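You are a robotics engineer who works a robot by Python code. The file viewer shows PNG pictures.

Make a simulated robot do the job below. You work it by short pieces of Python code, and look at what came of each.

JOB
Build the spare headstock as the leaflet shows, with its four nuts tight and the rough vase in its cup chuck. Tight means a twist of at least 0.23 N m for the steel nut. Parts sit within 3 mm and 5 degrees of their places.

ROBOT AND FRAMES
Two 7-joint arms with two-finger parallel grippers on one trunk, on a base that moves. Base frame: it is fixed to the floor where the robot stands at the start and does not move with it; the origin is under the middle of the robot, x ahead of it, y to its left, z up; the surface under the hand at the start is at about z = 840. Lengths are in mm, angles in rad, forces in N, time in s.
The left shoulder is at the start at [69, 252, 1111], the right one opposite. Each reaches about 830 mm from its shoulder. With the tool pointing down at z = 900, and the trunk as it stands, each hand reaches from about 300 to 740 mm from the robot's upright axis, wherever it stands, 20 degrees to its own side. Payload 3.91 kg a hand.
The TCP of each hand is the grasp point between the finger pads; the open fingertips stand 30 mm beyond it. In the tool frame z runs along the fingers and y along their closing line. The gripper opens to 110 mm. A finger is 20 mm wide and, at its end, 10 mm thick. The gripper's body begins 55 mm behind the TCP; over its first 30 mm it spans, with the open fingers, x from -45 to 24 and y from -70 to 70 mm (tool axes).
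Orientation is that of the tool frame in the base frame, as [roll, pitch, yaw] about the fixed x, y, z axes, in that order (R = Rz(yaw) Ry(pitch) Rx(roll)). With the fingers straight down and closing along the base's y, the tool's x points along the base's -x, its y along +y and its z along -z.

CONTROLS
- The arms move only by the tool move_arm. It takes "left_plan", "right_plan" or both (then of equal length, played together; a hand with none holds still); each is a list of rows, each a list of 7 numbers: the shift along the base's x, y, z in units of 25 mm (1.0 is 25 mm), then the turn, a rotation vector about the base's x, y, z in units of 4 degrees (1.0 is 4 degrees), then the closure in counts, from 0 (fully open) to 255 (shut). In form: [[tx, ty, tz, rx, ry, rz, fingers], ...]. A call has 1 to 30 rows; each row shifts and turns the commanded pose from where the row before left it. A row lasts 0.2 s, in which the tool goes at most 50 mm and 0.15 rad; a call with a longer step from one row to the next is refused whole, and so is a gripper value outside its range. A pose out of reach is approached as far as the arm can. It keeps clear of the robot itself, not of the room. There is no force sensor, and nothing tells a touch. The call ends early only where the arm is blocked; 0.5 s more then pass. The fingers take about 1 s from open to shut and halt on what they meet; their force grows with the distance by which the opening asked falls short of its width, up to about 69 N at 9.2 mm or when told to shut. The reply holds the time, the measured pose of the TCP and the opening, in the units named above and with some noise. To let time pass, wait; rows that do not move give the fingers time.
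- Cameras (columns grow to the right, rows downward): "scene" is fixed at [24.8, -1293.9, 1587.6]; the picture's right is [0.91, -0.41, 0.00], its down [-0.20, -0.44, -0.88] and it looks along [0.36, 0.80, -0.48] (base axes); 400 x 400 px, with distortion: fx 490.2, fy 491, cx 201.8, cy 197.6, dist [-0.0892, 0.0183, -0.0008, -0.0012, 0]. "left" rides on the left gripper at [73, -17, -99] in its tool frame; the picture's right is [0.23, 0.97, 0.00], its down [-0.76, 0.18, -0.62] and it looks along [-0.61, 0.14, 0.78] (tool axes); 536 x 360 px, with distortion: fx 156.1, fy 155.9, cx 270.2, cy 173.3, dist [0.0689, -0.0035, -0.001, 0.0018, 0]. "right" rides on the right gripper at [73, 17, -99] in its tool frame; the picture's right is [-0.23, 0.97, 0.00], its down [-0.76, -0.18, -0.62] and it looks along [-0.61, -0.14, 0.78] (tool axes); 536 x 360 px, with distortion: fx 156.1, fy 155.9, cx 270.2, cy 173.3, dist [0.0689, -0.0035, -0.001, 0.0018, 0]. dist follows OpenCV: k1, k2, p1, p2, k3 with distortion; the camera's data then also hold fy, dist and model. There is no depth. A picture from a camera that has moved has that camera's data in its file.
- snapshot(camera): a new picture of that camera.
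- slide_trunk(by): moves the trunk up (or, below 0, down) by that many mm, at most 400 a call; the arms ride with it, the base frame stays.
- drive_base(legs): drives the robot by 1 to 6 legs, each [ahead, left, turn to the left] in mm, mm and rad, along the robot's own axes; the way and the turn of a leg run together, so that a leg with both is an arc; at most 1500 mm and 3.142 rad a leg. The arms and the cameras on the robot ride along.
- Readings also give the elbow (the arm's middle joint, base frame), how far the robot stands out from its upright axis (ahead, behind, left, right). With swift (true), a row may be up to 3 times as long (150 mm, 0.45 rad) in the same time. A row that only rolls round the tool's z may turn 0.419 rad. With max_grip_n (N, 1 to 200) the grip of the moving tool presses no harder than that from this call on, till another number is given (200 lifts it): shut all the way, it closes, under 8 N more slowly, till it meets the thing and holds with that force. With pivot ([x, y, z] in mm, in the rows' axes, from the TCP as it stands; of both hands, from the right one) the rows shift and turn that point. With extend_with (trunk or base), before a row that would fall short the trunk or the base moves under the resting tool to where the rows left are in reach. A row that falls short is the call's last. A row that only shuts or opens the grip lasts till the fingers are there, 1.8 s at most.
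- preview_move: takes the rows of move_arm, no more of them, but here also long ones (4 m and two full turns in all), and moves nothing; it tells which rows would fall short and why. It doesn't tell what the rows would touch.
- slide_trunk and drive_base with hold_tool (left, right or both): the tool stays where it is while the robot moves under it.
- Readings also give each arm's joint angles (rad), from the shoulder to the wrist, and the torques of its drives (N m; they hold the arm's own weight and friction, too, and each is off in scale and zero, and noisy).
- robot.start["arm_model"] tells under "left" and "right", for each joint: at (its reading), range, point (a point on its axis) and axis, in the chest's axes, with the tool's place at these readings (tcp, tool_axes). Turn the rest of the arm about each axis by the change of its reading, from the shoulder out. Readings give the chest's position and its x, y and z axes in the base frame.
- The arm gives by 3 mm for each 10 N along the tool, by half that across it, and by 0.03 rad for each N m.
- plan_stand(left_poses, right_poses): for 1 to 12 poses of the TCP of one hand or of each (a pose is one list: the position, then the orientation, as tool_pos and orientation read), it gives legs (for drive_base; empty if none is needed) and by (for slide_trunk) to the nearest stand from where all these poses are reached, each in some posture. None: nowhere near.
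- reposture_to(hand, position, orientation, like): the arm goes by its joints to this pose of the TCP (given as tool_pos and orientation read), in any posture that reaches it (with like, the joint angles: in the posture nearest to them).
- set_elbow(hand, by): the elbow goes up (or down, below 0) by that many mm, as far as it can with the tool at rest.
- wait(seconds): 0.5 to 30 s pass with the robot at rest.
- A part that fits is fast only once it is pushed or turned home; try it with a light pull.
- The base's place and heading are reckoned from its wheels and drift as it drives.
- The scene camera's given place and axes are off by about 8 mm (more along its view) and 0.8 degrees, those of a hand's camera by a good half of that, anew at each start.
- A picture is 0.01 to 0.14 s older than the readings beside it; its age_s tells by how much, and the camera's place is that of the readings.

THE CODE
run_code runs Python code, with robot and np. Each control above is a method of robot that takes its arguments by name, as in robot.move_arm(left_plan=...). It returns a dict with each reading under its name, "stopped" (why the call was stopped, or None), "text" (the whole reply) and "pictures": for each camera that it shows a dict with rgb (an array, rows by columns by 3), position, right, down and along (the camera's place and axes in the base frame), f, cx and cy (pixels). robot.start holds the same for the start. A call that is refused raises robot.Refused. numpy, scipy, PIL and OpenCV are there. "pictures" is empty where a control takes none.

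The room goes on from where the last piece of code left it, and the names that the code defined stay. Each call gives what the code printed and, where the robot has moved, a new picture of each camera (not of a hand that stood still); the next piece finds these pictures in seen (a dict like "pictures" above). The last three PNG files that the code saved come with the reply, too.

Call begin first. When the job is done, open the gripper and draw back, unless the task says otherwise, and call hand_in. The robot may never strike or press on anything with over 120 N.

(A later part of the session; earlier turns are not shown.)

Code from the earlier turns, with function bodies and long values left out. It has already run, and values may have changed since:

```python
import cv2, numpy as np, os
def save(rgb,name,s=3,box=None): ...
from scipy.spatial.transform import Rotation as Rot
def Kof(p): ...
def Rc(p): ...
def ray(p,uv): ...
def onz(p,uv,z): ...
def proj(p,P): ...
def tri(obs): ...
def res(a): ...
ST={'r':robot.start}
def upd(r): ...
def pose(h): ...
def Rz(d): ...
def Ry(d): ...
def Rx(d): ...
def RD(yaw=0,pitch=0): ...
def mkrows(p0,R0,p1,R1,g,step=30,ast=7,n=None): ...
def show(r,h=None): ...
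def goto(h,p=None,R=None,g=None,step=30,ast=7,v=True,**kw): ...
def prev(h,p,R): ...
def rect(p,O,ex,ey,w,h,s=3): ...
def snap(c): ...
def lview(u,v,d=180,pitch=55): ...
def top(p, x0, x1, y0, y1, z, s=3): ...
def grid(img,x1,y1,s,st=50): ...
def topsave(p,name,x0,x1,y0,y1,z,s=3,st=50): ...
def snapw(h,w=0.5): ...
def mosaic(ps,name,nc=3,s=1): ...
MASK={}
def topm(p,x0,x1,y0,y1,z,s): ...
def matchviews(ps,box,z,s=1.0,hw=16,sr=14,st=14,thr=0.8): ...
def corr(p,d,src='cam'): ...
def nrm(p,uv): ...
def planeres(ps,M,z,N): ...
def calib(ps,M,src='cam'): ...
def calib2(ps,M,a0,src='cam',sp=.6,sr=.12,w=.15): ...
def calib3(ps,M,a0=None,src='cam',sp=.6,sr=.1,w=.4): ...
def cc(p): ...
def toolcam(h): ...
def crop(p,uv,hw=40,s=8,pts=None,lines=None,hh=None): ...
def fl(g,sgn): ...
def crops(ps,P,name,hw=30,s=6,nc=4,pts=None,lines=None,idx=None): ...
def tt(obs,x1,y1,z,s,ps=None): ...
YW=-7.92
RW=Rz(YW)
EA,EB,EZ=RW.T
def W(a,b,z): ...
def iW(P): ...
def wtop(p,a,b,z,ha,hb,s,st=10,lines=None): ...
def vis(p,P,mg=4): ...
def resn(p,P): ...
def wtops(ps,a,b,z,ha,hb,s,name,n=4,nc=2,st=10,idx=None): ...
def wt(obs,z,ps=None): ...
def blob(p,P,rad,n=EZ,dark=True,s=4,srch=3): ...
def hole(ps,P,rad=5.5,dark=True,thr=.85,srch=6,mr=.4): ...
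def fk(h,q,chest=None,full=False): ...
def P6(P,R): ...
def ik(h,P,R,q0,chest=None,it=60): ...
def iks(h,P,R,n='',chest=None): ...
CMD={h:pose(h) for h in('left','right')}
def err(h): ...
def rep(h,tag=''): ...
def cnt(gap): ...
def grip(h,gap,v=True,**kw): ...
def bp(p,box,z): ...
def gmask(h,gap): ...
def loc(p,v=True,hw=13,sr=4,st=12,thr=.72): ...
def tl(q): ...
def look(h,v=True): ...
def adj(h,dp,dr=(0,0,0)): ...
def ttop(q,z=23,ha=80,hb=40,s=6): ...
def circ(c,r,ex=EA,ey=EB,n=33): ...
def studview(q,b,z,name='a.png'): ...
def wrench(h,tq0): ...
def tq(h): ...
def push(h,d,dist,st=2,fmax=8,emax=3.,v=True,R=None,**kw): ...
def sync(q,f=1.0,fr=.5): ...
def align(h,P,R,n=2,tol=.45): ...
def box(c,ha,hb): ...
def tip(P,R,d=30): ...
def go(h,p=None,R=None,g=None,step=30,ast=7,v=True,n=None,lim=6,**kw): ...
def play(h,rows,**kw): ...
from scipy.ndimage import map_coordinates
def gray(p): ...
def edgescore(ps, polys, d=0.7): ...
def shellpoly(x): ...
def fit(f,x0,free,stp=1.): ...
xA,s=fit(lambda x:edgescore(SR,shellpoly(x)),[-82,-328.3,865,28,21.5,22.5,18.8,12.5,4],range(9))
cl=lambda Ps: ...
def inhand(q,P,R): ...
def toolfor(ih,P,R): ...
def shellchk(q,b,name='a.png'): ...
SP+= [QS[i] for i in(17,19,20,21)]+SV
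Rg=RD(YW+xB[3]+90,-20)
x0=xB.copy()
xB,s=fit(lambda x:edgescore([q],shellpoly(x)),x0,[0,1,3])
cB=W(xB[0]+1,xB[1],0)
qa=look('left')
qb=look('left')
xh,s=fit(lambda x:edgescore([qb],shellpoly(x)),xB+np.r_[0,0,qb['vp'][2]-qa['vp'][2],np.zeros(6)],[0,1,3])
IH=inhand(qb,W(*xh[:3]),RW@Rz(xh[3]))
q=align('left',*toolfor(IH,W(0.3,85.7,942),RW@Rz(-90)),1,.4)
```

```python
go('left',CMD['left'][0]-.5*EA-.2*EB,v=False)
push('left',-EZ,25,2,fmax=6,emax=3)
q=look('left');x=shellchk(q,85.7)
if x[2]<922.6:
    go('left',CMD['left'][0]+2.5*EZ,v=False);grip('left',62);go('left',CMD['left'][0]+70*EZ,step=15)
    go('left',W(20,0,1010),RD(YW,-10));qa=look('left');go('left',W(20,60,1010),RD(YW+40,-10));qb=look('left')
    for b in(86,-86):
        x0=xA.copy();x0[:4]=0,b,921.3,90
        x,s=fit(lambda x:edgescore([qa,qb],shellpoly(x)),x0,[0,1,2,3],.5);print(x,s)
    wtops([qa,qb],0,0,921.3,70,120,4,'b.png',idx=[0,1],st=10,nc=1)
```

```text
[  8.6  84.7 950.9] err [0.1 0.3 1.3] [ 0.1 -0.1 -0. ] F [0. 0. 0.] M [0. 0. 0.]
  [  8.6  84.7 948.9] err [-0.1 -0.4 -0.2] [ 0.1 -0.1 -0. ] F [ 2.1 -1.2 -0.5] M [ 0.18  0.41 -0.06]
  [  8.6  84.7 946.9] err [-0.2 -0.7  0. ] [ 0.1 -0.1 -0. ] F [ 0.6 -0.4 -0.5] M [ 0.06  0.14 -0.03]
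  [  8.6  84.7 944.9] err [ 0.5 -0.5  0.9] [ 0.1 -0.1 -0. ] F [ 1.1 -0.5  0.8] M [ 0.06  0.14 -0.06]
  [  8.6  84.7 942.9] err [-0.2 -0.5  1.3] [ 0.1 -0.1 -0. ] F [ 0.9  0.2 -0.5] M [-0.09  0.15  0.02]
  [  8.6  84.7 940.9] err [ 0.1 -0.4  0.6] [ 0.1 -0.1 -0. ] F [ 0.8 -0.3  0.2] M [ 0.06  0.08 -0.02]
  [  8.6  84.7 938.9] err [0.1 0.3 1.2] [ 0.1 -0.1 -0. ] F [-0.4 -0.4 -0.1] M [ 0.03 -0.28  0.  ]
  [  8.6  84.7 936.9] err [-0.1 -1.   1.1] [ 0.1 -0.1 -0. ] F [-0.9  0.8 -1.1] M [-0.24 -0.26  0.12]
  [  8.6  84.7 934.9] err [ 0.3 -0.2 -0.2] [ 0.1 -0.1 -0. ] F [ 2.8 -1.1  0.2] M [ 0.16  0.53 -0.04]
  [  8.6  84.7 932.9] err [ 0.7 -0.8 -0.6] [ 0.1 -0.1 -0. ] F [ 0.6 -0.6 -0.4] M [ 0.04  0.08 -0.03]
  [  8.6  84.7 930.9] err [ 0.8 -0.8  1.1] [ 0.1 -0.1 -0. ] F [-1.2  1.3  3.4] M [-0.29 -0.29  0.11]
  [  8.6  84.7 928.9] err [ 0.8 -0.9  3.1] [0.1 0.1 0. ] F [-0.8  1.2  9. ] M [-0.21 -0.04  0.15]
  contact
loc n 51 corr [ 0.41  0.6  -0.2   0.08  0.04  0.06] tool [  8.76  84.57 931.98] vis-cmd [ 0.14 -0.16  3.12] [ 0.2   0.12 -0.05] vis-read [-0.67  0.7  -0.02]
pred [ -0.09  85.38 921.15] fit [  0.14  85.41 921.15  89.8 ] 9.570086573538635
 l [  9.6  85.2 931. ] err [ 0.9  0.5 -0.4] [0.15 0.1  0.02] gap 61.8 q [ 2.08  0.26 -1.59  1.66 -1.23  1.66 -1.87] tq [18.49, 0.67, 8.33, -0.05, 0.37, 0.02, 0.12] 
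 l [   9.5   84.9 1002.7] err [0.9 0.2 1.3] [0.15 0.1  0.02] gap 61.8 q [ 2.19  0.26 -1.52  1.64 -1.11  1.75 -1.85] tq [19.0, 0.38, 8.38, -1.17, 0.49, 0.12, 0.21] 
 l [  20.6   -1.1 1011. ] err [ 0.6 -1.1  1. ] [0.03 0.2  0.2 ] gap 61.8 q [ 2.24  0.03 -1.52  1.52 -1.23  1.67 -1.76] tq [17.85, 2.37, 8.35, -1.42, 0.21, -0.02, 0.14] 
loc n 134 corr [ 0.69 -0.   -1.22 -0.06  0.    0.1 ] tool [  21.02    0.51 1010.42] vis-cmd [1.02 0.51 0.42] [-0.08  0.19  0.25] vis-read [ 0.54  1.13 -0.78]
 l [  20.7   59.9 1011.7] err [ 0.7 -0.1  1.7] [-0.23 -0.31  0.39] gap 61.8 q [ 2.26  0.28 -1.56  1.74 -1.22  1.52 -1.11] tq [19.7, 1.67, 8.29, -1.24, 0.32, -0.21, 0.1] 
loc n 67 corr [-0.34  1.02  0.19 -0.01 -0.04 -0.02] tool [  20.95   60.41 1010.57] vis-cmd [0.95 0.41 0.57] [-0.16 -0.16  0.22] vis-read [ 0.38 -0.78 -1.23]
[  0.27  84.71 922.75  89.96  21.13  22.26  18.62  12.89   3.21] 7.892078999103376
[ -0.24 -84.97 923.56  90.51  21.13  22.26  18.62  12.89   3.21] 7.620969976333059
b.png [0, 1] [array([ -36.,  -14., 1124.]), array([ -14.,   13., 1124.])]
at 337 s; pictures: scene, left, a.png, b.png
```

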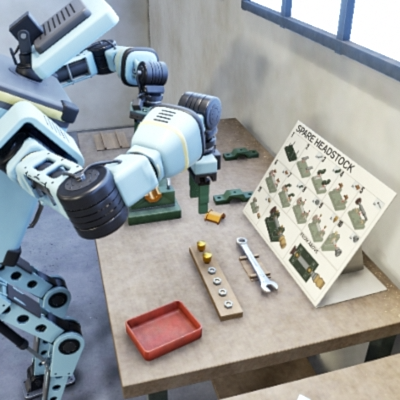

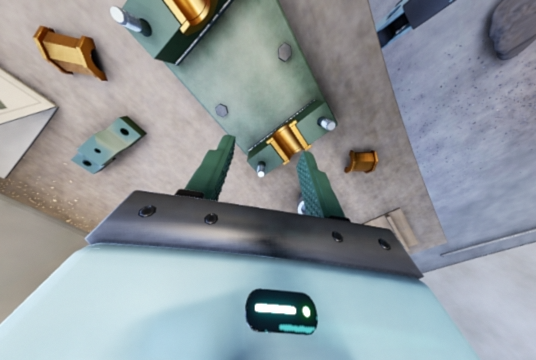

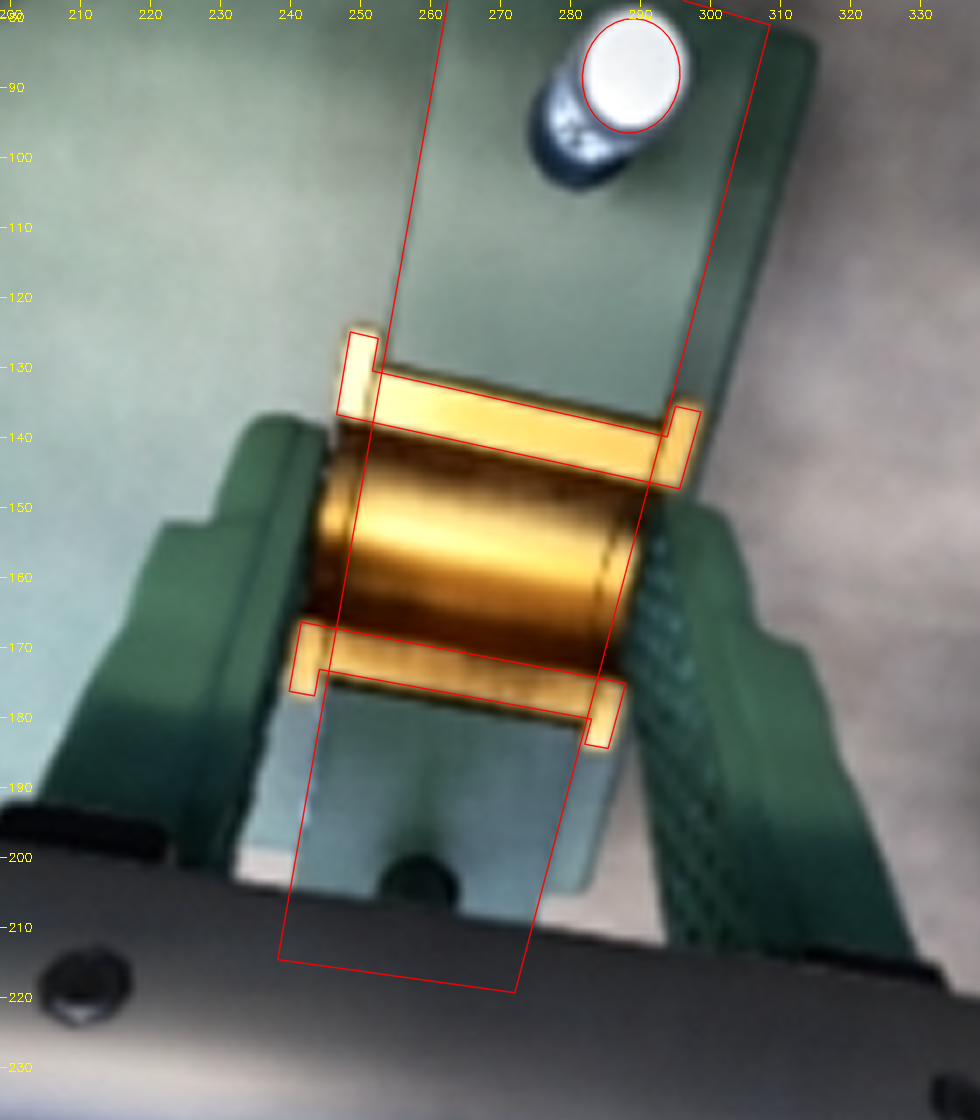

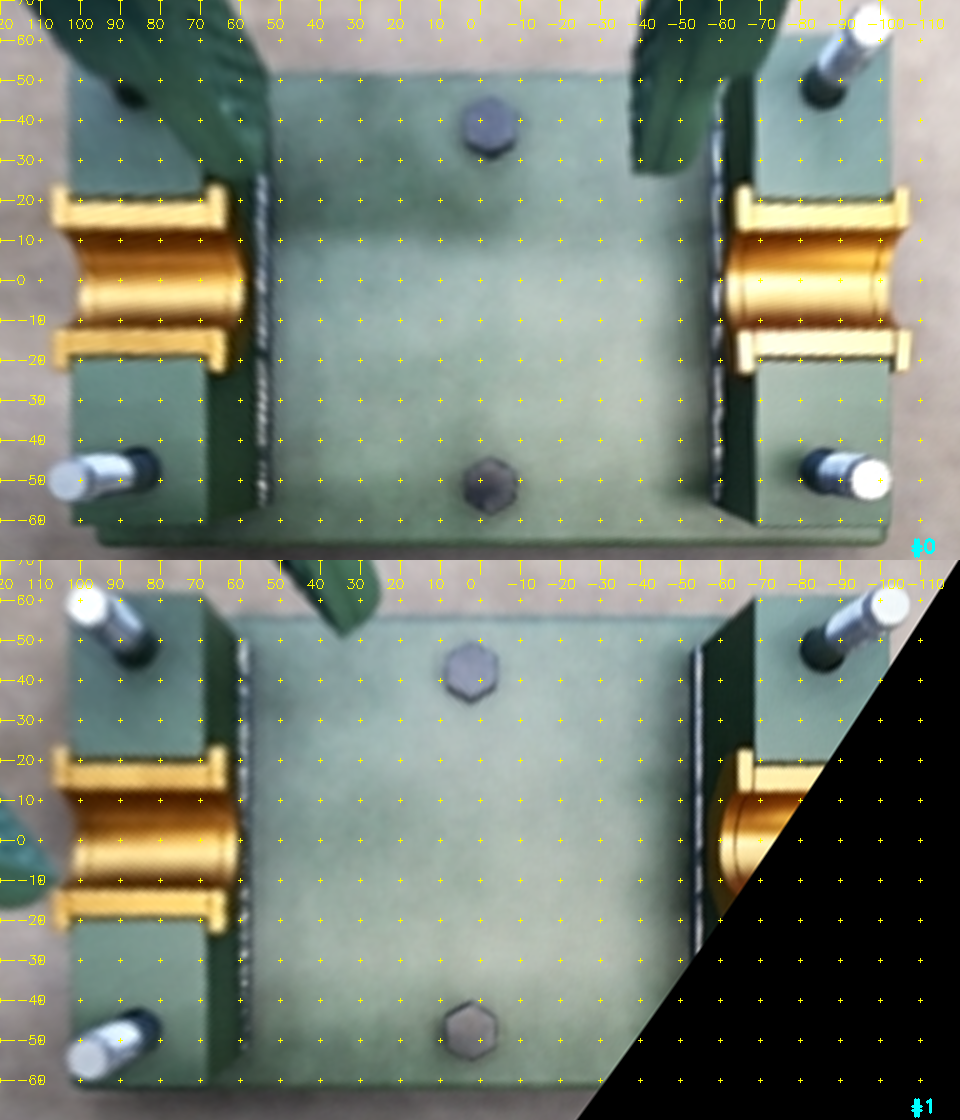

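```python
def sil(p,c0,c1,r):
    ax=(c1-c0)/np.linalg.norm(c1-c0);v=p['position']-c0;v=v-ax*(v@ax);D=np.linalg.norm(v);v/=D;w=np.cross(ax,v)
    out=[]
    for s in(1,-1):
        n=v*r/D+s*w*np.sqrt(1-(r/D)**2);out.append((c0+r*n,c1+r*n,n))
    return out
def samp(p,X):
    uv=proj(p,X);im=p['rgb'].astype(float) if 'f3' not in p else p['f3'];p['f3']=im
    ok=(uv[:,0]>1)&(uv[:,0]<534)&(uv[:,1]>1)&(uv[:,1]<358)
    m=p.get('mask',MASK[p['hand']]);ok[ok]=m[uv[ok,1].astype(int),uv[ok,0].astype(int)]>0
    return np.stack([map_coordinates(im[...,k],uv[:,::-1].T,order=1,mode='nearest') for k in range(3)],1),ok
def escore(p,A,N,d=.7):
    a,o1=samp(p,A-d*N);b,o2=samp(p,A+d*N);s=np.sqrt(np.linalg.norm(a-b,axis=1)+6);ok=o1&o2
    return (s[ok]-4).sum()
def spin_geom(p,x):
    a,b,z,yaw,pit,Lh,r1,r2,tp,sn,rn=x
    R=RW@Rz(yaw)@Rx(pit);c=W(a,b,z);ax=R[:,1];f=lambda t:c+ax*t
    segs=[(f(-Lh+3),f(Lh-3),r1),(f(Lh+6),f(Lh+45),r2),(f(-sn),f(-Lh-6),r2),(f(-tp+2),f(-sn-2),rn)]
    L=[];A=[];N=[]
    for c0,c1,r in segs:
        for u,w,n in sil(p,c0,c1,r):
            L.append(np.linspace(u,w,8));k=int(np.linalg.norm(w-u)/4);A+=list(np.linspace(u,w,k));N+=[n]*k
    for t,r in((-Lh,r1),(Lh,r1),(-tp,rn)):
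        v=p['position']-f(t);th0=np.arctan2(v@R[:,0],v@R[:,2]);th=th0+np.linspace(-1.1,1.1,14)[:,None]
        Q=f(t)+r*(np.cos(th)*R[:,2]+np.sin(th)*R[:,0]);L.append(Q);A+=list(Q);N+=[ax]*14
    return L,np.array(A),np.array(N)
def spscore(ps,x): return sum(escore(p,*spin_geom(p,x)[1:]) for p in ps)/100
SPu=[SP[i] for i in(0,1,2,3,4,5,6,7,8)]
xS,s=fit(lambda x:spscore(SPu,x),[219.3,340.5,888,0,0,62.5,18,12.5,143,122,10.5],[0,1,2,3,5,6,7,8,10],1.);print(xS,s)
mosaic([crop(p,proj(p,W(219,320,888))[0],130,3,lines=spin_geom(p,xS)[0],hh=90) for p in [SP[0],SP[1],SP[3],SP[4],SP[7],SP[8]]],'a.png',2)
```

```text
[218.68 341.42 888.85  -0.19   0.    63.    18.43  12.2  142.62 122.     9.64] 18.89246585515483
at 337 s; pictures: a.png
```

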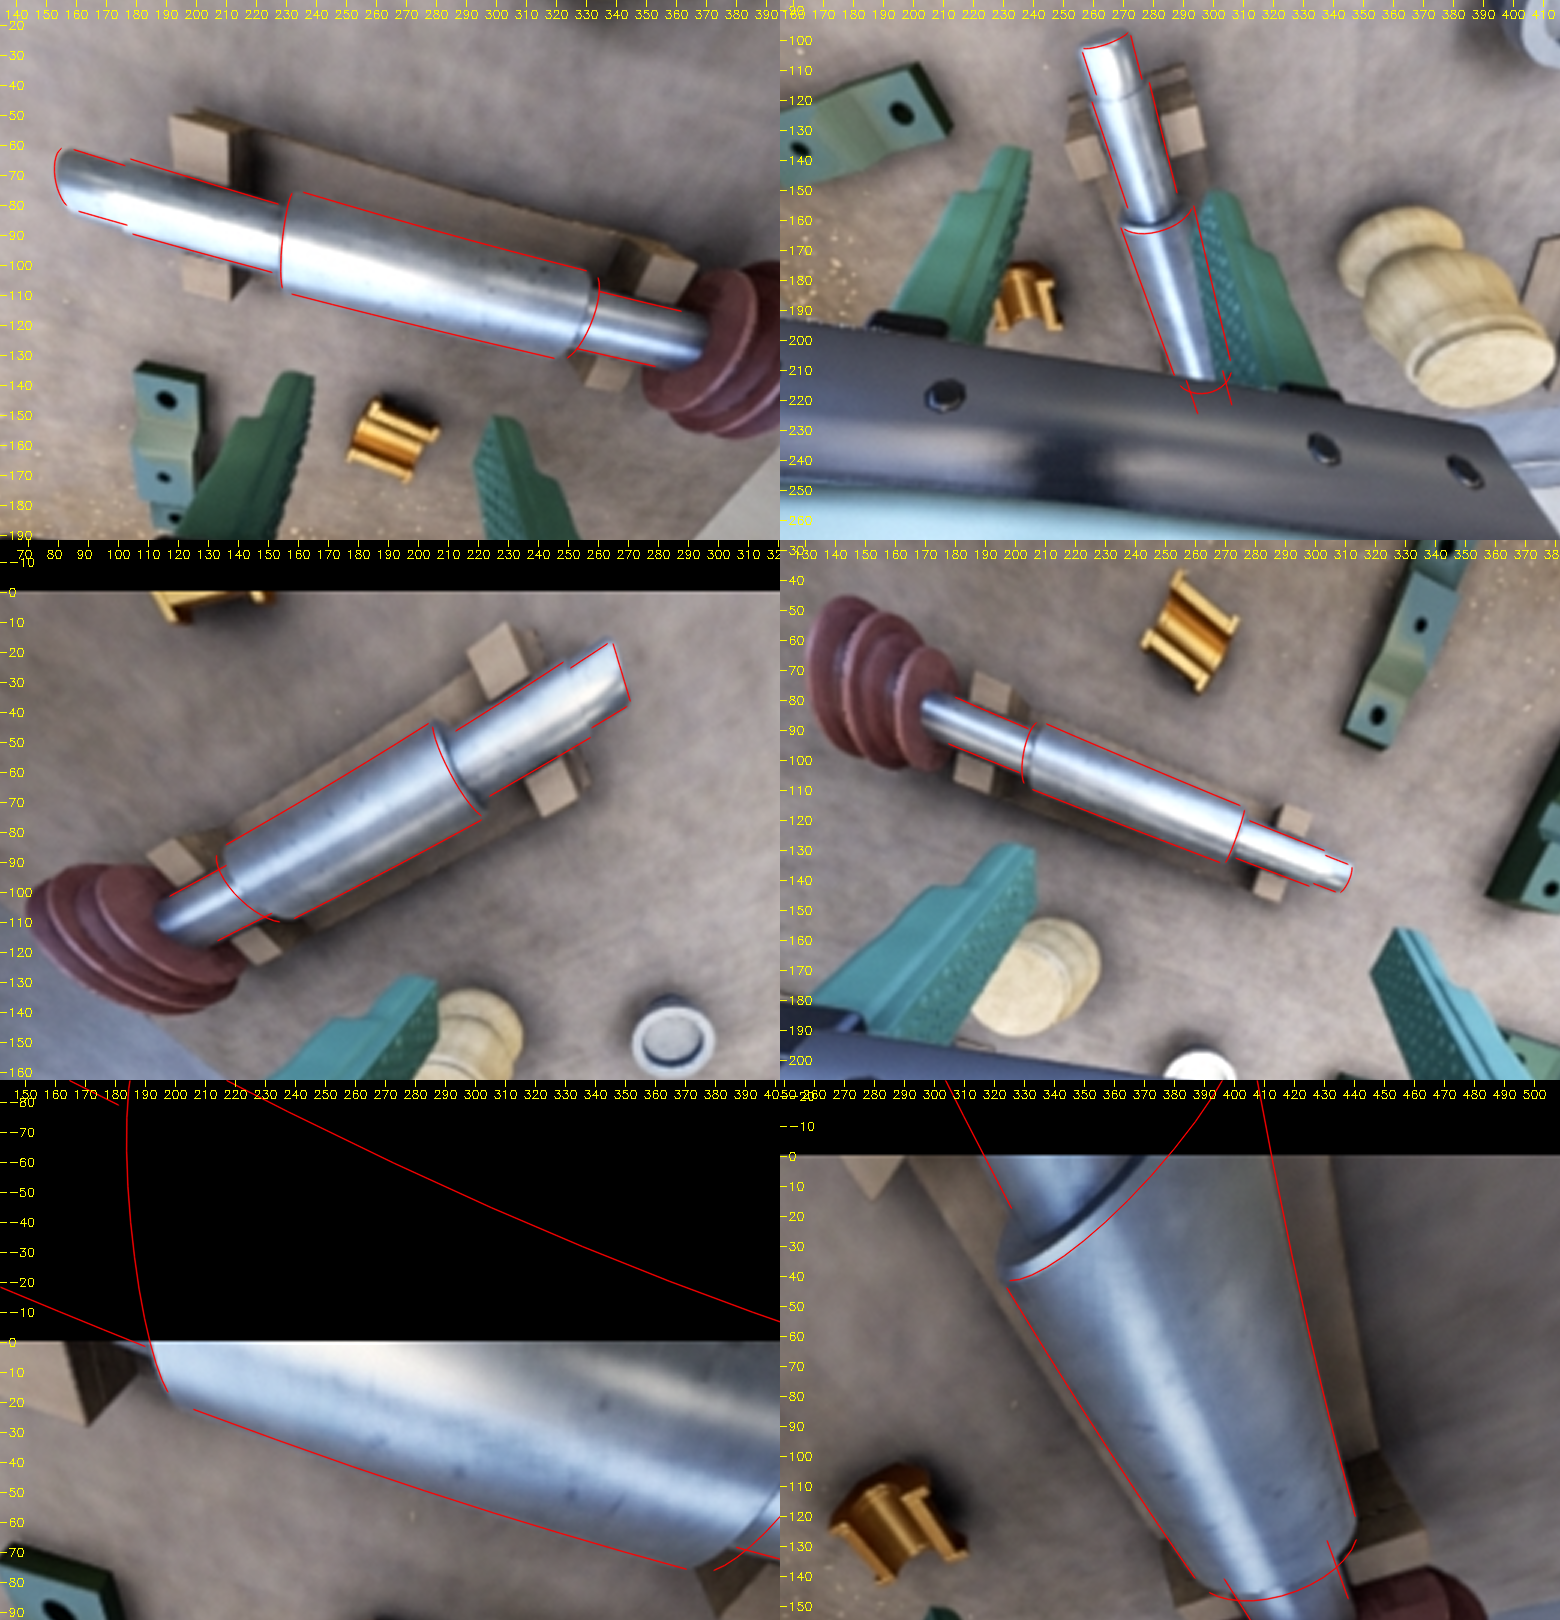

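```python
def avgtq(h,n=6):
    A=[]
    for i in range(n): upd(robot.wait(seconds=.5));A.append(tq(h))
    return np.mean(A,0)
def wr2(h,t1,t0):
    ST['r']=dict(ST['r']);ST['r'][h+'_joint torques']=list(t1);return wrench(h,t0)
Rg=RD(YW+90)
go('left',W(218.7,370,1020),Rg,g=cnt(66))
q=align('left',W(218.7,370,960),Rg,1,.6)
x,s=fit(lambda x:spscore([q],x),xS,[0,1],.5);print(x,s)
go('left',W(218.7,370,902),step=10);go('left',W(218.7,370,903),v=False);qa=look('left');t0=avgtq('left')
go('left',g=255,max_grip_n=200)
for dz in(3,6):
    go('left',W(218.7,370,903+dz));t1=avgtq('left');print(t1-t0,wr2('left',t1,t0))
qb=look('left')
x,s=fit(lambda x:spscore([qb],x),xS+np.r_[0,0,qb['vp'][2]-qa['vp'][2],np.zeros(8)],[0,1,4],.5);print(x,s)
mosaic([crop(qa,(270,100),100,4,lines=spin_geom(qa,xS)[0],hh=110),crop(qb,(270,100),100,4,lines=spin_geom(qb,x)[0],hh=110)],'a.png',2)
```

```text
l [ 220.1  369.4 1020.3] err [ 1.4 -0.6  0.3] [-0.06 -0.09  0.17] gap 65.8 q [ 2.27  0.47 -1.66  0.9  -1.44  1.68 -1.27] tq [22.61, -0.97, 6.31, -1.16, 0.23, 0.11, 0.05] 
loc n 60 corr [ 0.56 -0.7   0.59 -0.02  0.02 -0.08] tool [219.   368.98 960.78] vis-cmd [ 0.3  -1.02  0.78] [ 0.01 -0.08  0.13] vis-read [ 0.17 -0.16 -1.02]
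loc n 58 corr [-0.93  0.12  0.09  0.    0.02 -0.07] tool [219.38 370.2  959.83] vis-cmd [ 0.68  0.2  -0.17] [-0.03 -0.07  0.17] vis-read [0.04 0.38 0.43]
[219.03 341.47 888.85  -0.19   0.    63.    18.43  12.2  142.62 122.     9.64] 1.967548756296777
 l [219.3 369.7 902.2] err [ 0.6 -0.3  0.2] [-0.06 -0.09  0.17] gap 65.8 q [ 2.1   0.5  -1.72  0.97 -1.47  1.47 -1.24] tq [22.62, 0.48, 6.3, -0.73, 0.1, -0.03, 0.11] 
loc n 16 corr [ 1.52  0.41 -1.22  0.01 -0.09 -0.02] tool [219.5  370.02 903.11] vis-cmd [0.8  0.02 0.11] [ 0.04 -0.09  0.16] vis-read [ 1.   -0.69  0.81]
 l [218.9 370.7 902.4] err [ 0.2  0.7 -0.6] [-0.06 -0.21  0.17] gap 36.4 q [ 2.11  0.5  -1.72  0.97 -1.47  1.47 -1.24] tq [22.21, 0.11, 6.88, -1.43, 0.07, -0.04, 0.13] 
 l [218.9 370.7 902.4] err [ 0.2  0.7 -3.6] [-0.06  0.03  0.17] gap 36.4 q [ 2.11  0.5  -1.72  0.97 -1.47  1.48 -1.24] tq [26.78, 0.86, 8.27, -0.72, 0.08, 0.18, 0.17] 
[ 5.44  0.37  2.33 -0.88 -0.29 -0.18 -0.01] [-2.1  -1.15 -8.66  0.01 -0.13  0.01]
 l [219.2 369.4 902.4] err [ 0.5 -0.6 -6.6] [-0.06  0.03  0.23] gap 36.4 q [ 2.11  0.5  -1.72  0.97 -1.47  1.48 -1.24] tq [30.9, 1.02, 11.01, -2.05, 0.01, -0.16, 0.07] 
Traceback (most recent call last):
  File "code55", line 15, in <module>
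    go('left',W(218.7,370,903+dz));t1=avgtq('left');print(t1-t0,wr2('left',t1,t0))
    ~~^^^^^^^^^^^^^^^^^^^^^^^^^^^^
  File "code44", line 12, in go
    CMD[h]=pose(h);raise RuntimeError(r['text'][:300])
                   ^^^^^^^^^^^^^^^^^^^^^^^^^^^^^^^^^^^
RuntimeError: time: 353.0
left_tool_pos: [662.3, 272.8, 902.4]
left_orientation: [3.141, -0.001, -1.705]
left_finger_gap: 36.4
left_joint angles: [2.108, 0.501, -1.723, 0.974, -1.468, 1.475, -1.237]
left_joint torques: [30.9, 1.02, 11.01, -2.05, 0.01, -0.16, 0.07]
left_elbow: [376.5, 388.4, 1120.3]
right_tool_pos
at 353 s; pictures: scene, left
```

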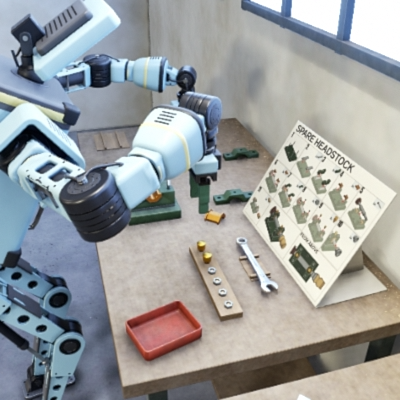

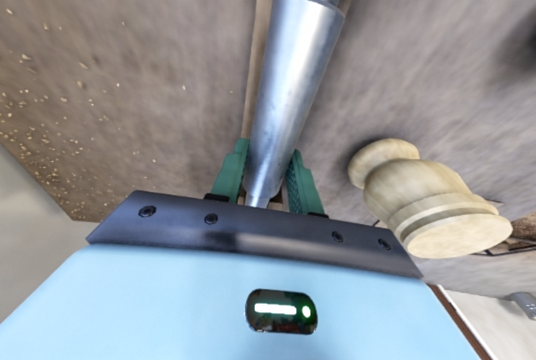

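```python
CMD['left']=(W(218.7,370,909),Rg)
for z in(911,913,915):
    go('left',W(218.7,370,z),lim=11);t1=avgtq('left',3);print(t1-t0,wr2('left',t1,t0))
    if pose('left')[0][2]>907:break
qb=look('left')
x,s=fit(lambda x:spscore([qb],x),xS+np.r_[0,0,qb['vp'][2]-qa['vp'][2],np.zeros(8)],[0,1,4],.5);print(x,s)
mosaic([crop(qa,(270,100),100,4,lines=spin_geom(qa,xS)[0],hh=110),crop(qb,(270,100),100,4,lines=spin_geom(qb,x)[0],hh=110)],'a.png',2)
```

```text
l [219.2 373.2 903.6] err [ 0.5  3.2 -7.4] [-0.52 -0.09  0.23] gap 36.4 q [ 2.11  0.5  -1.72  0.98 -1.46  1.48 -1.24] tq [33.79, -0.56, 11.75, -1.73, 0.01, 0.09, 0.11] 
[10.75  0.04  4.89 -0.65 -0.25  0.05 -0.  ] [ -0.18  -0.16 -18.26  -0.23  -0.01   0.  ]
 l [220.1 370.4 906.7] err [ 1.4  0.4 -6.3] [-0.52 -0.09  0.23] gap 36.4 q [ 2.11  0.5  -1.72  0.98 -1.46  1.48 -1.24] tq [33.35, -0.09, 11.32, -1.39, -0.1, 0.12, 0.14] 
[10.66  0.2   4.86 -0.48 -0.22  0.06  0.01] [  0.94  -0.05 -18.15  -0.23   0.18  -0.01]
 l [219.5 371.9 907.3] err [ 0.8  1.9 -7.7] [-0.52 -0.09  0.23] gap 36.4 q [ 2.12  0.5  -1.72  0.98 -1.46  1.48 -1.24] tq [33.75, 0.41, 11.34, -1.6, -0.1, 0.09, 0.08] 
[10.87 -0.1   4.8  -0.54 -0.23  0.07  0.  ] [  0.17   0.13 -18.38  -0.28   0.03   0.  ]
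loc n 24 corr [ 1.89  0.14 -0.16  0.04 -0.01 -0.05] tool [219.9  371.27 907.98] vis-cmd [ 1.2   1.27 -7.02] [-0.51 -0.1   0.16] vis-read [ 0.33 -0.5   0.98]
[218.85 342.28 893.72  -0.19  -0.17  63.    18.43  12.2  142.62 122.     9.64] 1.0102988491814735
at 360 s; pictures: scene, left, a.png
```

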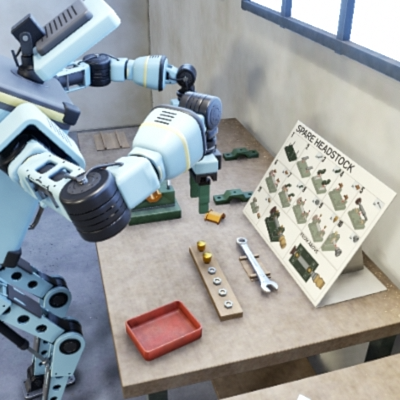

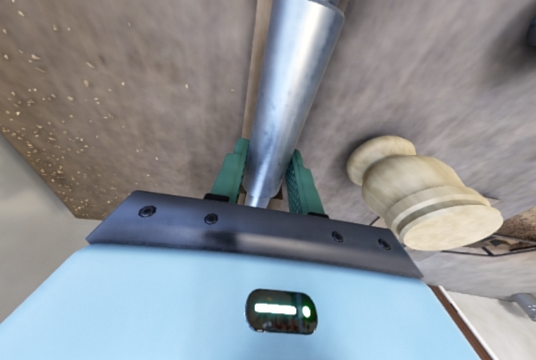

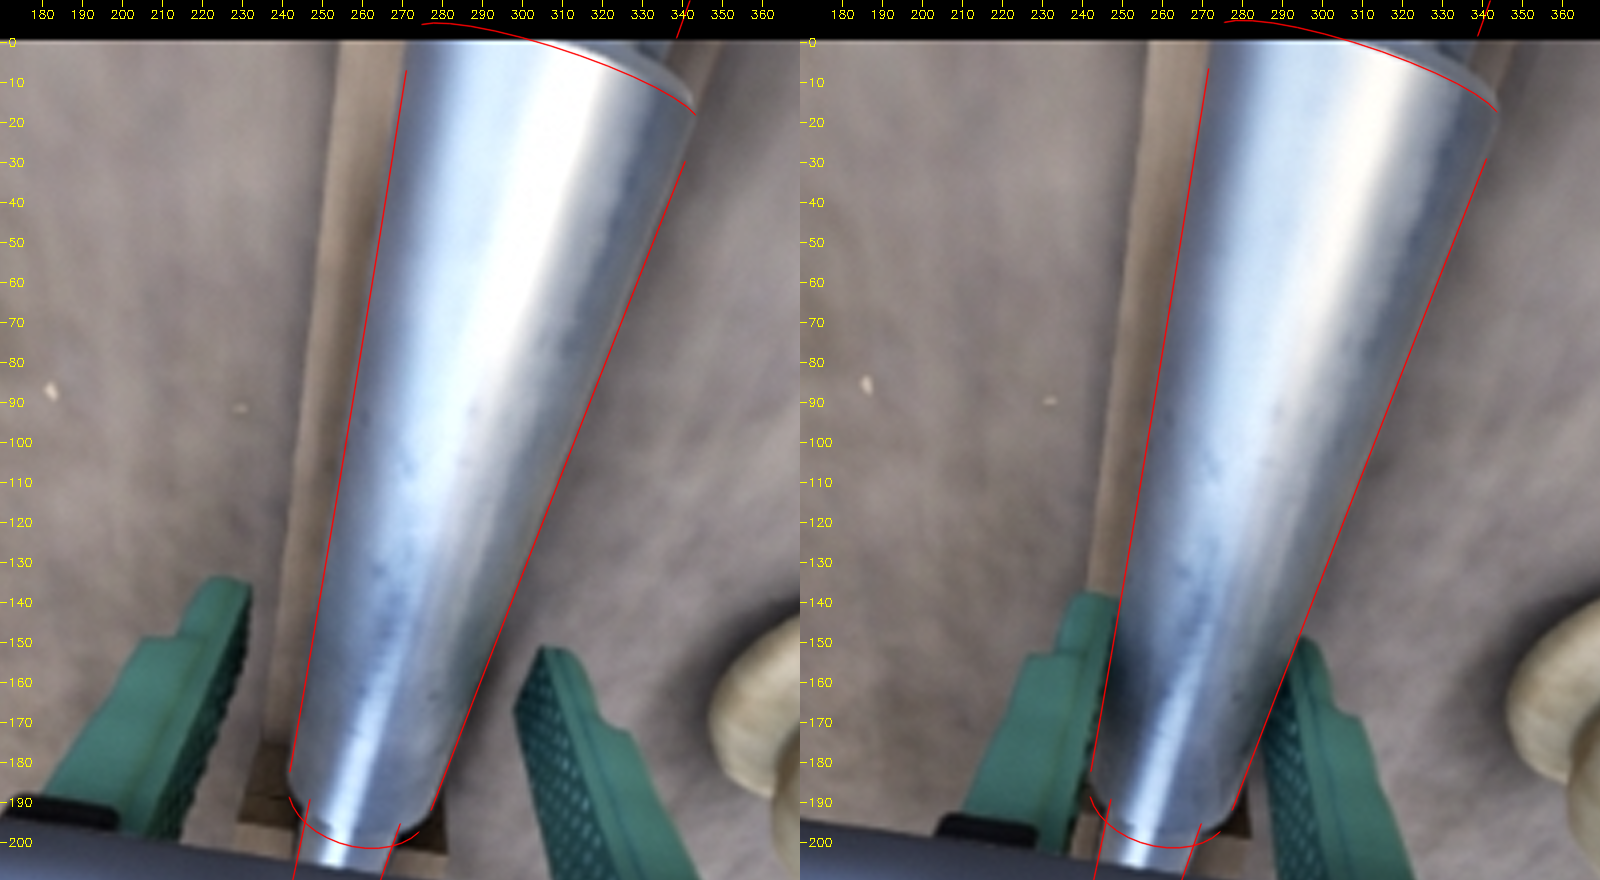

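```python
IH=inhand(qa,W(218.7,339.2,888.85),RW)
go('left',W(218.7,370,950),step=8,lim=11);go('left',W(218.7,370,1030),step=15,lim=11)
P,R=toolfor(IH,W(0.1,-.2,1016),RW);go('left',P,R,step=15,lim=11)
q=look('left');sync(q,1,.7)
P,R=toolfor(IH,W(0.1,-.2,948),RW);q=align('left',P,R,1,.4)
def spinchk(q,name='a.png'):
    P=q['vp']+q['vR']@IH[0];R=q['vR']@IH[1];x=xS.copy();x[:3]=iW(P);x[5]=60.7;x[8]=140.4;x[9]=120
    e=Rot.from_matrix(RW.T@R).as_euler('ZXY',degrees=True);x[3:5]=e[:2];print('spindle',x[:5])
    x0=xA.copy();x0[:4]=0,-85.6,921.3,90;x1=x0.copy();x1[1]=85.2
    save(crop(q,(280,100),110,5,lines=spin_geom(q,x)[0]+cl(shellpoly(x0)+shellpoly(x1)),hh=110),name,1)
spinchk(q)
```

```text
l [221.3 370.  948.6] err [ 2.6 -0.  -1.4] [0.11 0.26 0.06] gap 36.4 q [ 2.18  0.49 -1.7   0.96 -1.45  1.56 -1.24] tq [33.09, 0.98, 11.65, -2.1, -0.06, 0.05, 0.14] 
 l [ 217.7  370.6 1029.3] err [-1.   0.6 -0.7] [-0.11  0.03  0.35] gap 36.4 q [ 2.29  0.47 -1.66  0.9  -1.42  1.7  -1.27] tq [32.92, -1.28, 11.06, -1.89, -0.06, 0.12, 0.13] 
 l [   2.1   33.7 1029.6] err [ 1.2  3.1 -0.7] [-0.09  0.24  0.07] gap 36.4 q [ 2.42  0.17 -1.59  1.79 -1.23  1.54 -0.09] tq [23.72, 3.97, 13.53, -3.63, 0.17, 0.21, 0.12] 
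loc n 105 corr [ 1.    0.27  0.62  0.03 -0.11 -0.04] tool [   2.02   33.81 1029.07] vis-cmd [ 1.12  3.19 -1.18] [-0.14 -0.01  0.46] vis-read [ 0.26  0.08 -0.83]
loc n 99 corr [ 0.92  1.26 -0.47 -0.   -0.04  0.02] tool [  1.28  30.03 962.44] vis-cmd [ 0.37 -0.59  0.19] [-0.07 -0.07 -0.09] vis-read [ 1.05  0.45 -0.76]
loc n 101 corr [ 1.05  1.27 -0.48  0.   -0.02  0.02] tool [  1.16  30.17 962.56] vis-cmd [ 0.26 -0.45  0.31] [-0.05 -0.06 -0.08] vis-read [ 1.16  0.42 -0.74]
spindle [  0.33  -0.66 948.33  -0.08  -0.05]
at 373 s; pictures: scene, left, a.png
```

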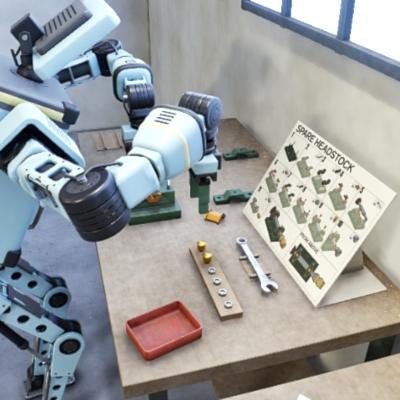

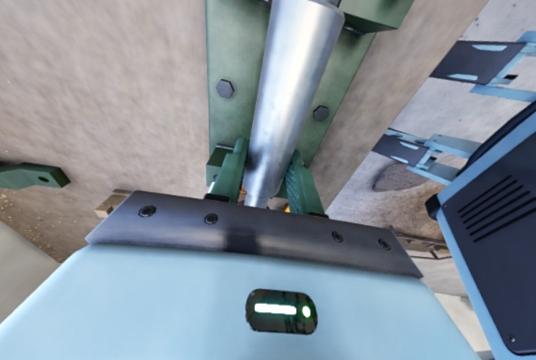

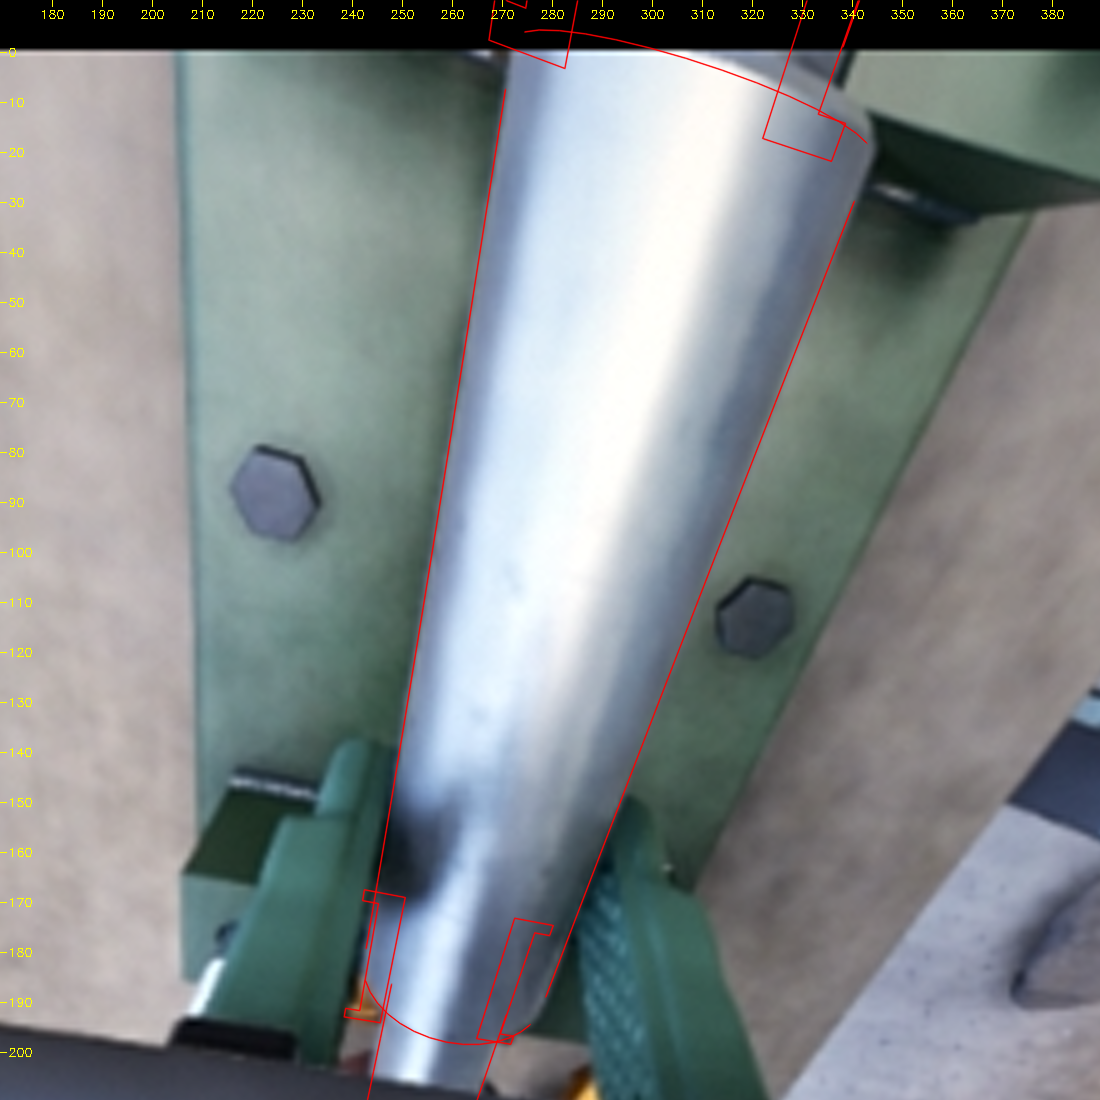

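```python
go('left',CMD['left'][0]+.4*EB-.2*EA,v=False)
push('left',-EZ,32,2,fmax=8,emax=3.5)
q=look('left');spinchk(q)
```

```text
[  0.7  31.  960.3] err [ 0.1 -0.6  0.9] [-0.  -0.  -0.1] F [0. 0. 0.] M [0. 0. 0.]
  [  0.7  31.  958.3] err [-1.8 -1.6  0.3] [-0.  -0.  -0.1] F [ 0.4 -0.5 -0.4] M [ 0.04 -0.01  0.01]
  [  0.7  31.  956.3] err [-1.4 -1.5 -0.2] [-0.  -0.  -0.1] F [1.  1.  0.3] M [-0.15  0.12 -0.06]
  [  0.7  31.  954.3] err [-2.5 -1.6 -0.2] [-0.  -0.  -0.1] F [ 1.9 -1.5 -0. ] M [ 0.3   0.31 -0.01]
  [  0.7  31.  952.3] err [-0.1 -2.  -0.4] [-0.1  0.1 -0. ] F [0.2 1.7 0.2] M [-0.32 -0.03 -0.02]
  [  0.7  31.  950.3] err [-0.9 -1.7 -0.1] [-0.1  0.1 -0. ] F [ 2.1 -0.3  0.1] M [ 0.01  0.32 -0.03]
  [  0.7  31.  948.3] err [-1.9 -0.3 -0.1] [-0.1  0.1 -0. ] F [ 1.8  0.9 -0.5] M [-0.2   0.25 -0.06]
  [  0.7  31.  946.3] err [-0.3 -0.8 -0.5] [-0.1  0.1 -0. ] F [ 1.8 -0.2  0.8] M [ 0.06  0.33 -0.06]
  [  0.7  31.  944.3] err [-0.3 -1.3 -0.5] [-0.1  0.1 -0. ] F [ 1.4 -0.6 -0.1] M [0.09 0.18 0.01]
  [  0.7  31.  942.3] err [-0.4  0.1 -0.4] [-0.1  0.1 -0. ] F [2.2 2.  0.1] M [-0.37  0.38 -0.01]
  [  0.7  31.  940.3] err [-0.4 -0.7 -0.2] [-0.1  0.1 -0. ] F [2.3 0.3 0.4] M [-0.09  0.38 -0.05]
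  [  0.7  31.  938.3] err [-1.4 -1.   0.2] [-0.1  0.1 -0. ] F [2.5 1.2 0.2] M [-0.26  0.22  0.01]
  [  0.7  31.  936.3] err [-1.6 -0.3  0. ] [-0.1  0.1 -0. ] F [ 3.3 -0.9  0.6] M [ 0.14  0.45 -0.1 ]
  [  0.7  31.  934.3] err [-1.3 -0.3  1.7] [ 0.   0.1 -0. ] F [0.4 2.5 4.3] M [-0.41 -0.    0.02]
  [  0.7  31.  932.3] err [-1.3 -0.3  3.7] [ 0.   0.1 -0. ] F [ 4.  -0.4  8.7] M [ 0.22  0.51 -0.07]
  contact
loc n 86 corr [ 1.2   1.06  0.72 -0.04  0.01  0.02] tool [  0.75  30.96 935.59] vis-cmd [ 0.04 -0.06  3.33] [ 0.   -0.19 -0.08] vis-read [ 1.38  0.29 -0.41]
spindle [ -0.05   0.14 921.33  -0.08   0.  ]
at 382 s; pictures: scene, left, a.png
```

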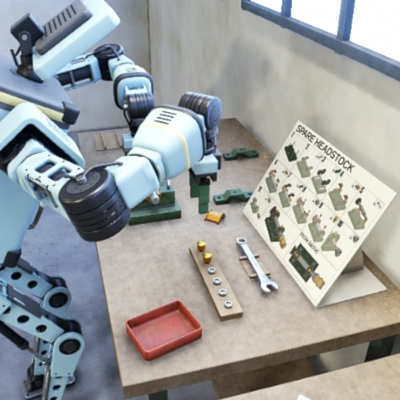

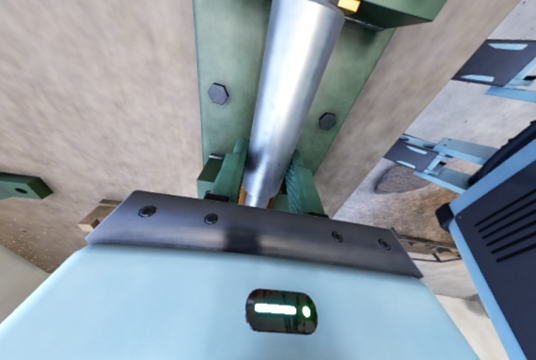

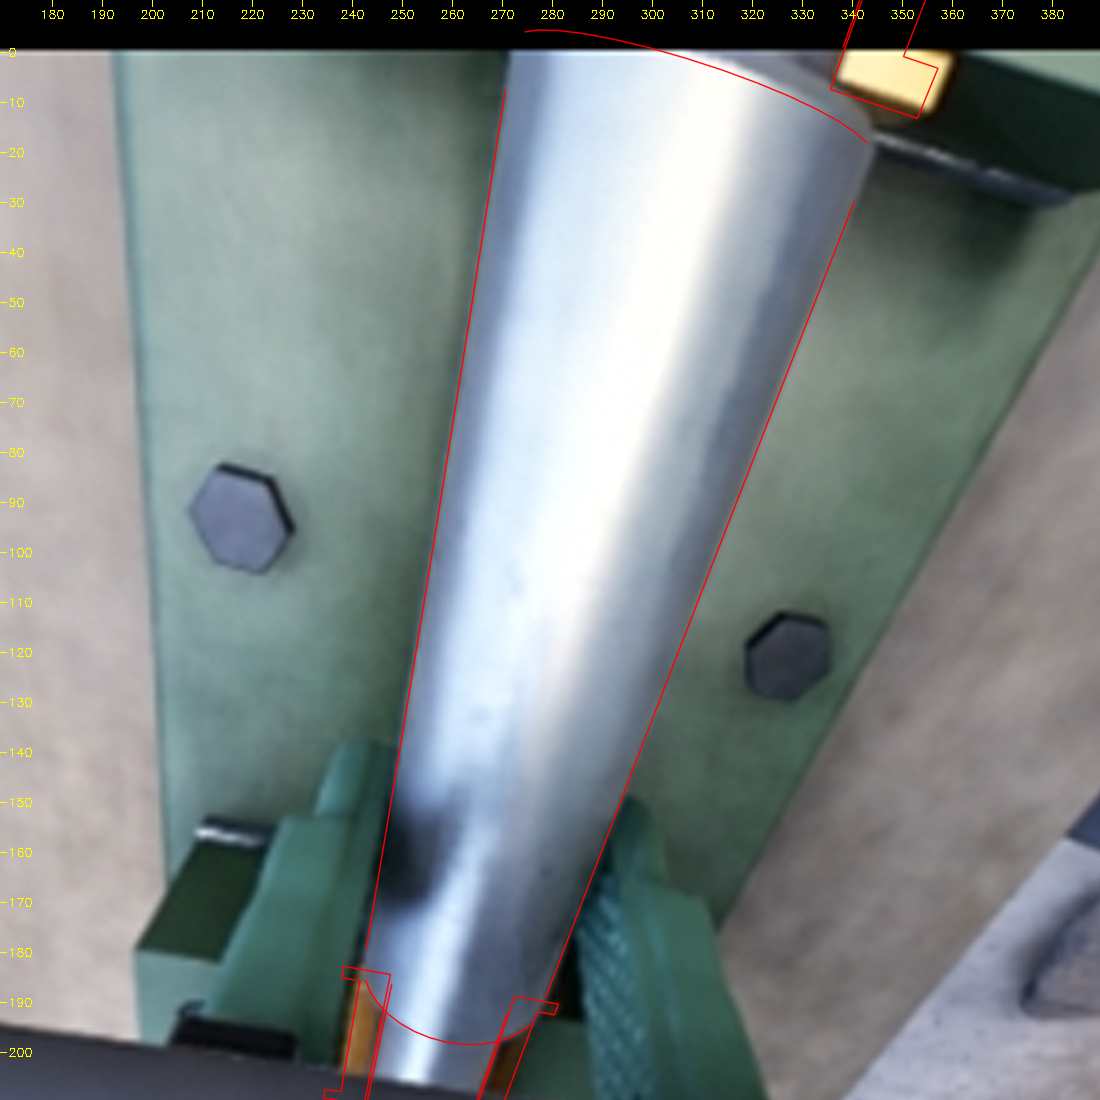

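```python
go('left',CMD['left'][0]+1.5*EZ,v=False);grip('left',62);go('left',W(0,30,1030),step=15);qa=look('left')
SC=[]
for P,R in [(W(-40,225,1020),RD(YW+45)),(W(-55,240,935),RD(YW+45)),(W(-45,240,935),RD(YW-30))]:
    go('left',P,R);SC.append(look('left'))
SD=[]
for P,R in [(W(165,-165,1000),RD(YW)),(W(165,-160,930),RD(YW-50)),(W(165,-160,930),RD(YW-130))]:
    go('right',P,R);SD.append(look('right'))
wtops(SC,-55,228,860,45,45,6,'a.png',idx=[0,1,2],nc=3)
wtops(SD,168,-150,860,45,45,6,'b.png',idx=[0,1,2],nc=3)
mosaic([crop(p,proj(p,W(-55,228,855))[0],45,6) for p in SC]+[crop(p,proj(p,W(168,-150,855))[0],45,6) for p in SD],'c.png',3)
```

```text
l [  0.2  31.1 933.6] err [-0.5  0.1 -0.2] [ 0.02 -0.06 -0.05] gap 62.3 q [ 2.26  0.15 -1.73  1.84 -1.43  1.4  -0.04] tq [17.18, 0.77, 8.0, -1.65, 0.11, 0.03, 0.1] 
 l [  -1.5   30.1 1030.4] err [-1.5  0.1  0.4] [ 0.02 -0.06 -0.05] gap 62.3 q [ 2.4   0.16 -1.59  1.78 -1.25  1.54 -0.09] tq [16.91, 2.33, 8.03, -2.39, 0.07, 0.07, 0.16] 
loc n 105 corr [ 0.49  0.67 -0.42  0.01 -0.04  0.06] tool [   0.14   30.38 1029.61] vis-cmd [ 0.14  0.38 -0.39] [ 0.11 -0.12 -0.09] vis-read [ 1.63  0.03 -0.79]
 l [ -41.   226.1 1020.6] err [-1.   1.1  0.6] [-0.11  0.06  0.08] gap 62.3 q [ 2.3   0.78 -1.51  2.21 -1.3   1.65 -1.05] tq [15.21, -0.62, 7.23, -1.73, 0.03, 0.1, 0.17] 
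loc n 123 corr [ 0.53  0.79  0.39 -0.    0.02 -0.  ] tool [ -39.49  224.66 1020.87] vis-cmd [ 0.51 -0.34  0.87] [ 0.36 -0.11  0.05] vis-read [ 1.78 -0.87  0.47]
 l [-55.2 239.2 934.8] err [-0.2 -0.8 -0.2] [ 0.31 -0.1   0.08] gap 62.3 q [ 2.14  0.85 -1.61  2.32 -1.53  1.56 -1.03] tq [14.68, 0.07, 7.24, -0.54, 0.16, -0.03, 0.1] 
loc n 31 corr [ 0.71  0.43 -0.7   0.03  0.04  0.02] tool [-55.45 238.97 935.63] vis-cmd [-0.45 -1.03  0.63] [ 0.34 -0.08  0.11] vis-read [-0.28 -0.08  0.33]
 l [-45.8 238.8 935.3] err [-0.8 -1.2  0.3] [-0.2  -0.28 -0.04] gap 62.3 q [ 2.14  0.84 -1.59  2.29 -1.52  1.56 -2.36] tq [14.4, -0.38, 7.43, -0.6, -0.01, 0.15, 0.1] 
loc n 91 corr [ 1.15  0.18 -0.47 -0.08  0.01  0.  ] tool [-45.55 238.6  935.48] vis-cmd [-0.55 -1.4   0.48] [-0.1  -0.17  0.18] vis-read [ 0.19 -0.25  0.08]
 r [ 164.4 -166.1  999.4] err [-0.6 -1.1 -0.6] [-0.03  0.17 -0.08] gap 61.8 q [-0.64  2.38  1.21  1.68 -1.27  1.48 -2.15] tq [17.9, 1.93, 7.19, -1.79, -0.11, -0.15, 0.13] 
loc n 171 corr [ 0.73  0.46 -0.13 -0.06  0.01 -0.03] tool [ 164.14 -165.19 1000.86] vis-cmd [-0.86 -0.19  0.86] [ 0.1   0.06 -0.02] vis-read [-0.07  1.3   0.96]
 r [ 165.3 -160.3  930.1] err [ 0.3 -0.3  0.1] [-0.02  0.03 -0.15] gap 61.8 q [-0.69  2.4   1.1   1.7  -1.33  1.32 -1.25] tq [17.97, 1.81, 6.95, -1.46, -0.11, -0.12, 0.13] 
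loc n 203 corr [ 0.72  1.1   0.29  0.06  0.01 -0.04] tool [ 164.57 -159.81  930.84] vis-cmd [-0.43  0.19  0.84] [-0.03 -0.03  0.05] vis-read [-0.3   0.54  0.74]
 r [ 165.8 -160.6  930.2] err [ 0.8 -0.6  0.2] [ 0.18  0.12 -0.14] gap 61.8 q [-0.62  2.44  0.99  1.7  -1.26  1.26  0.12] tq [17.35, 2.43, 6.84, -2.08, -0.1, -0.14, 0.06] 
loc n 24 corr [ 0.48  0.08 -0.58  0.01 -0.04 -0.  ] tool [ 165.38 -160.57  930.61] vis-cmd [ 0.38 -0.57  0.61] [ 0.16  0.12 -0.1 ] vis-read [-0.32 -0.04  0.61]
a.png [0, 1, 2] [array([ -84.,  160., 1122.]), array([ -99.,  174., 1037.]), array([-119.,  264., 1037.])]
b.png [0, 1, 2] [array([  86., -148., 1105.]), array([ 128.,  -88., 1035.]), array([ 230., -112., 1035.])]
at 401 s; pictures: scene, right, left, a.png, b.png, c.png
```

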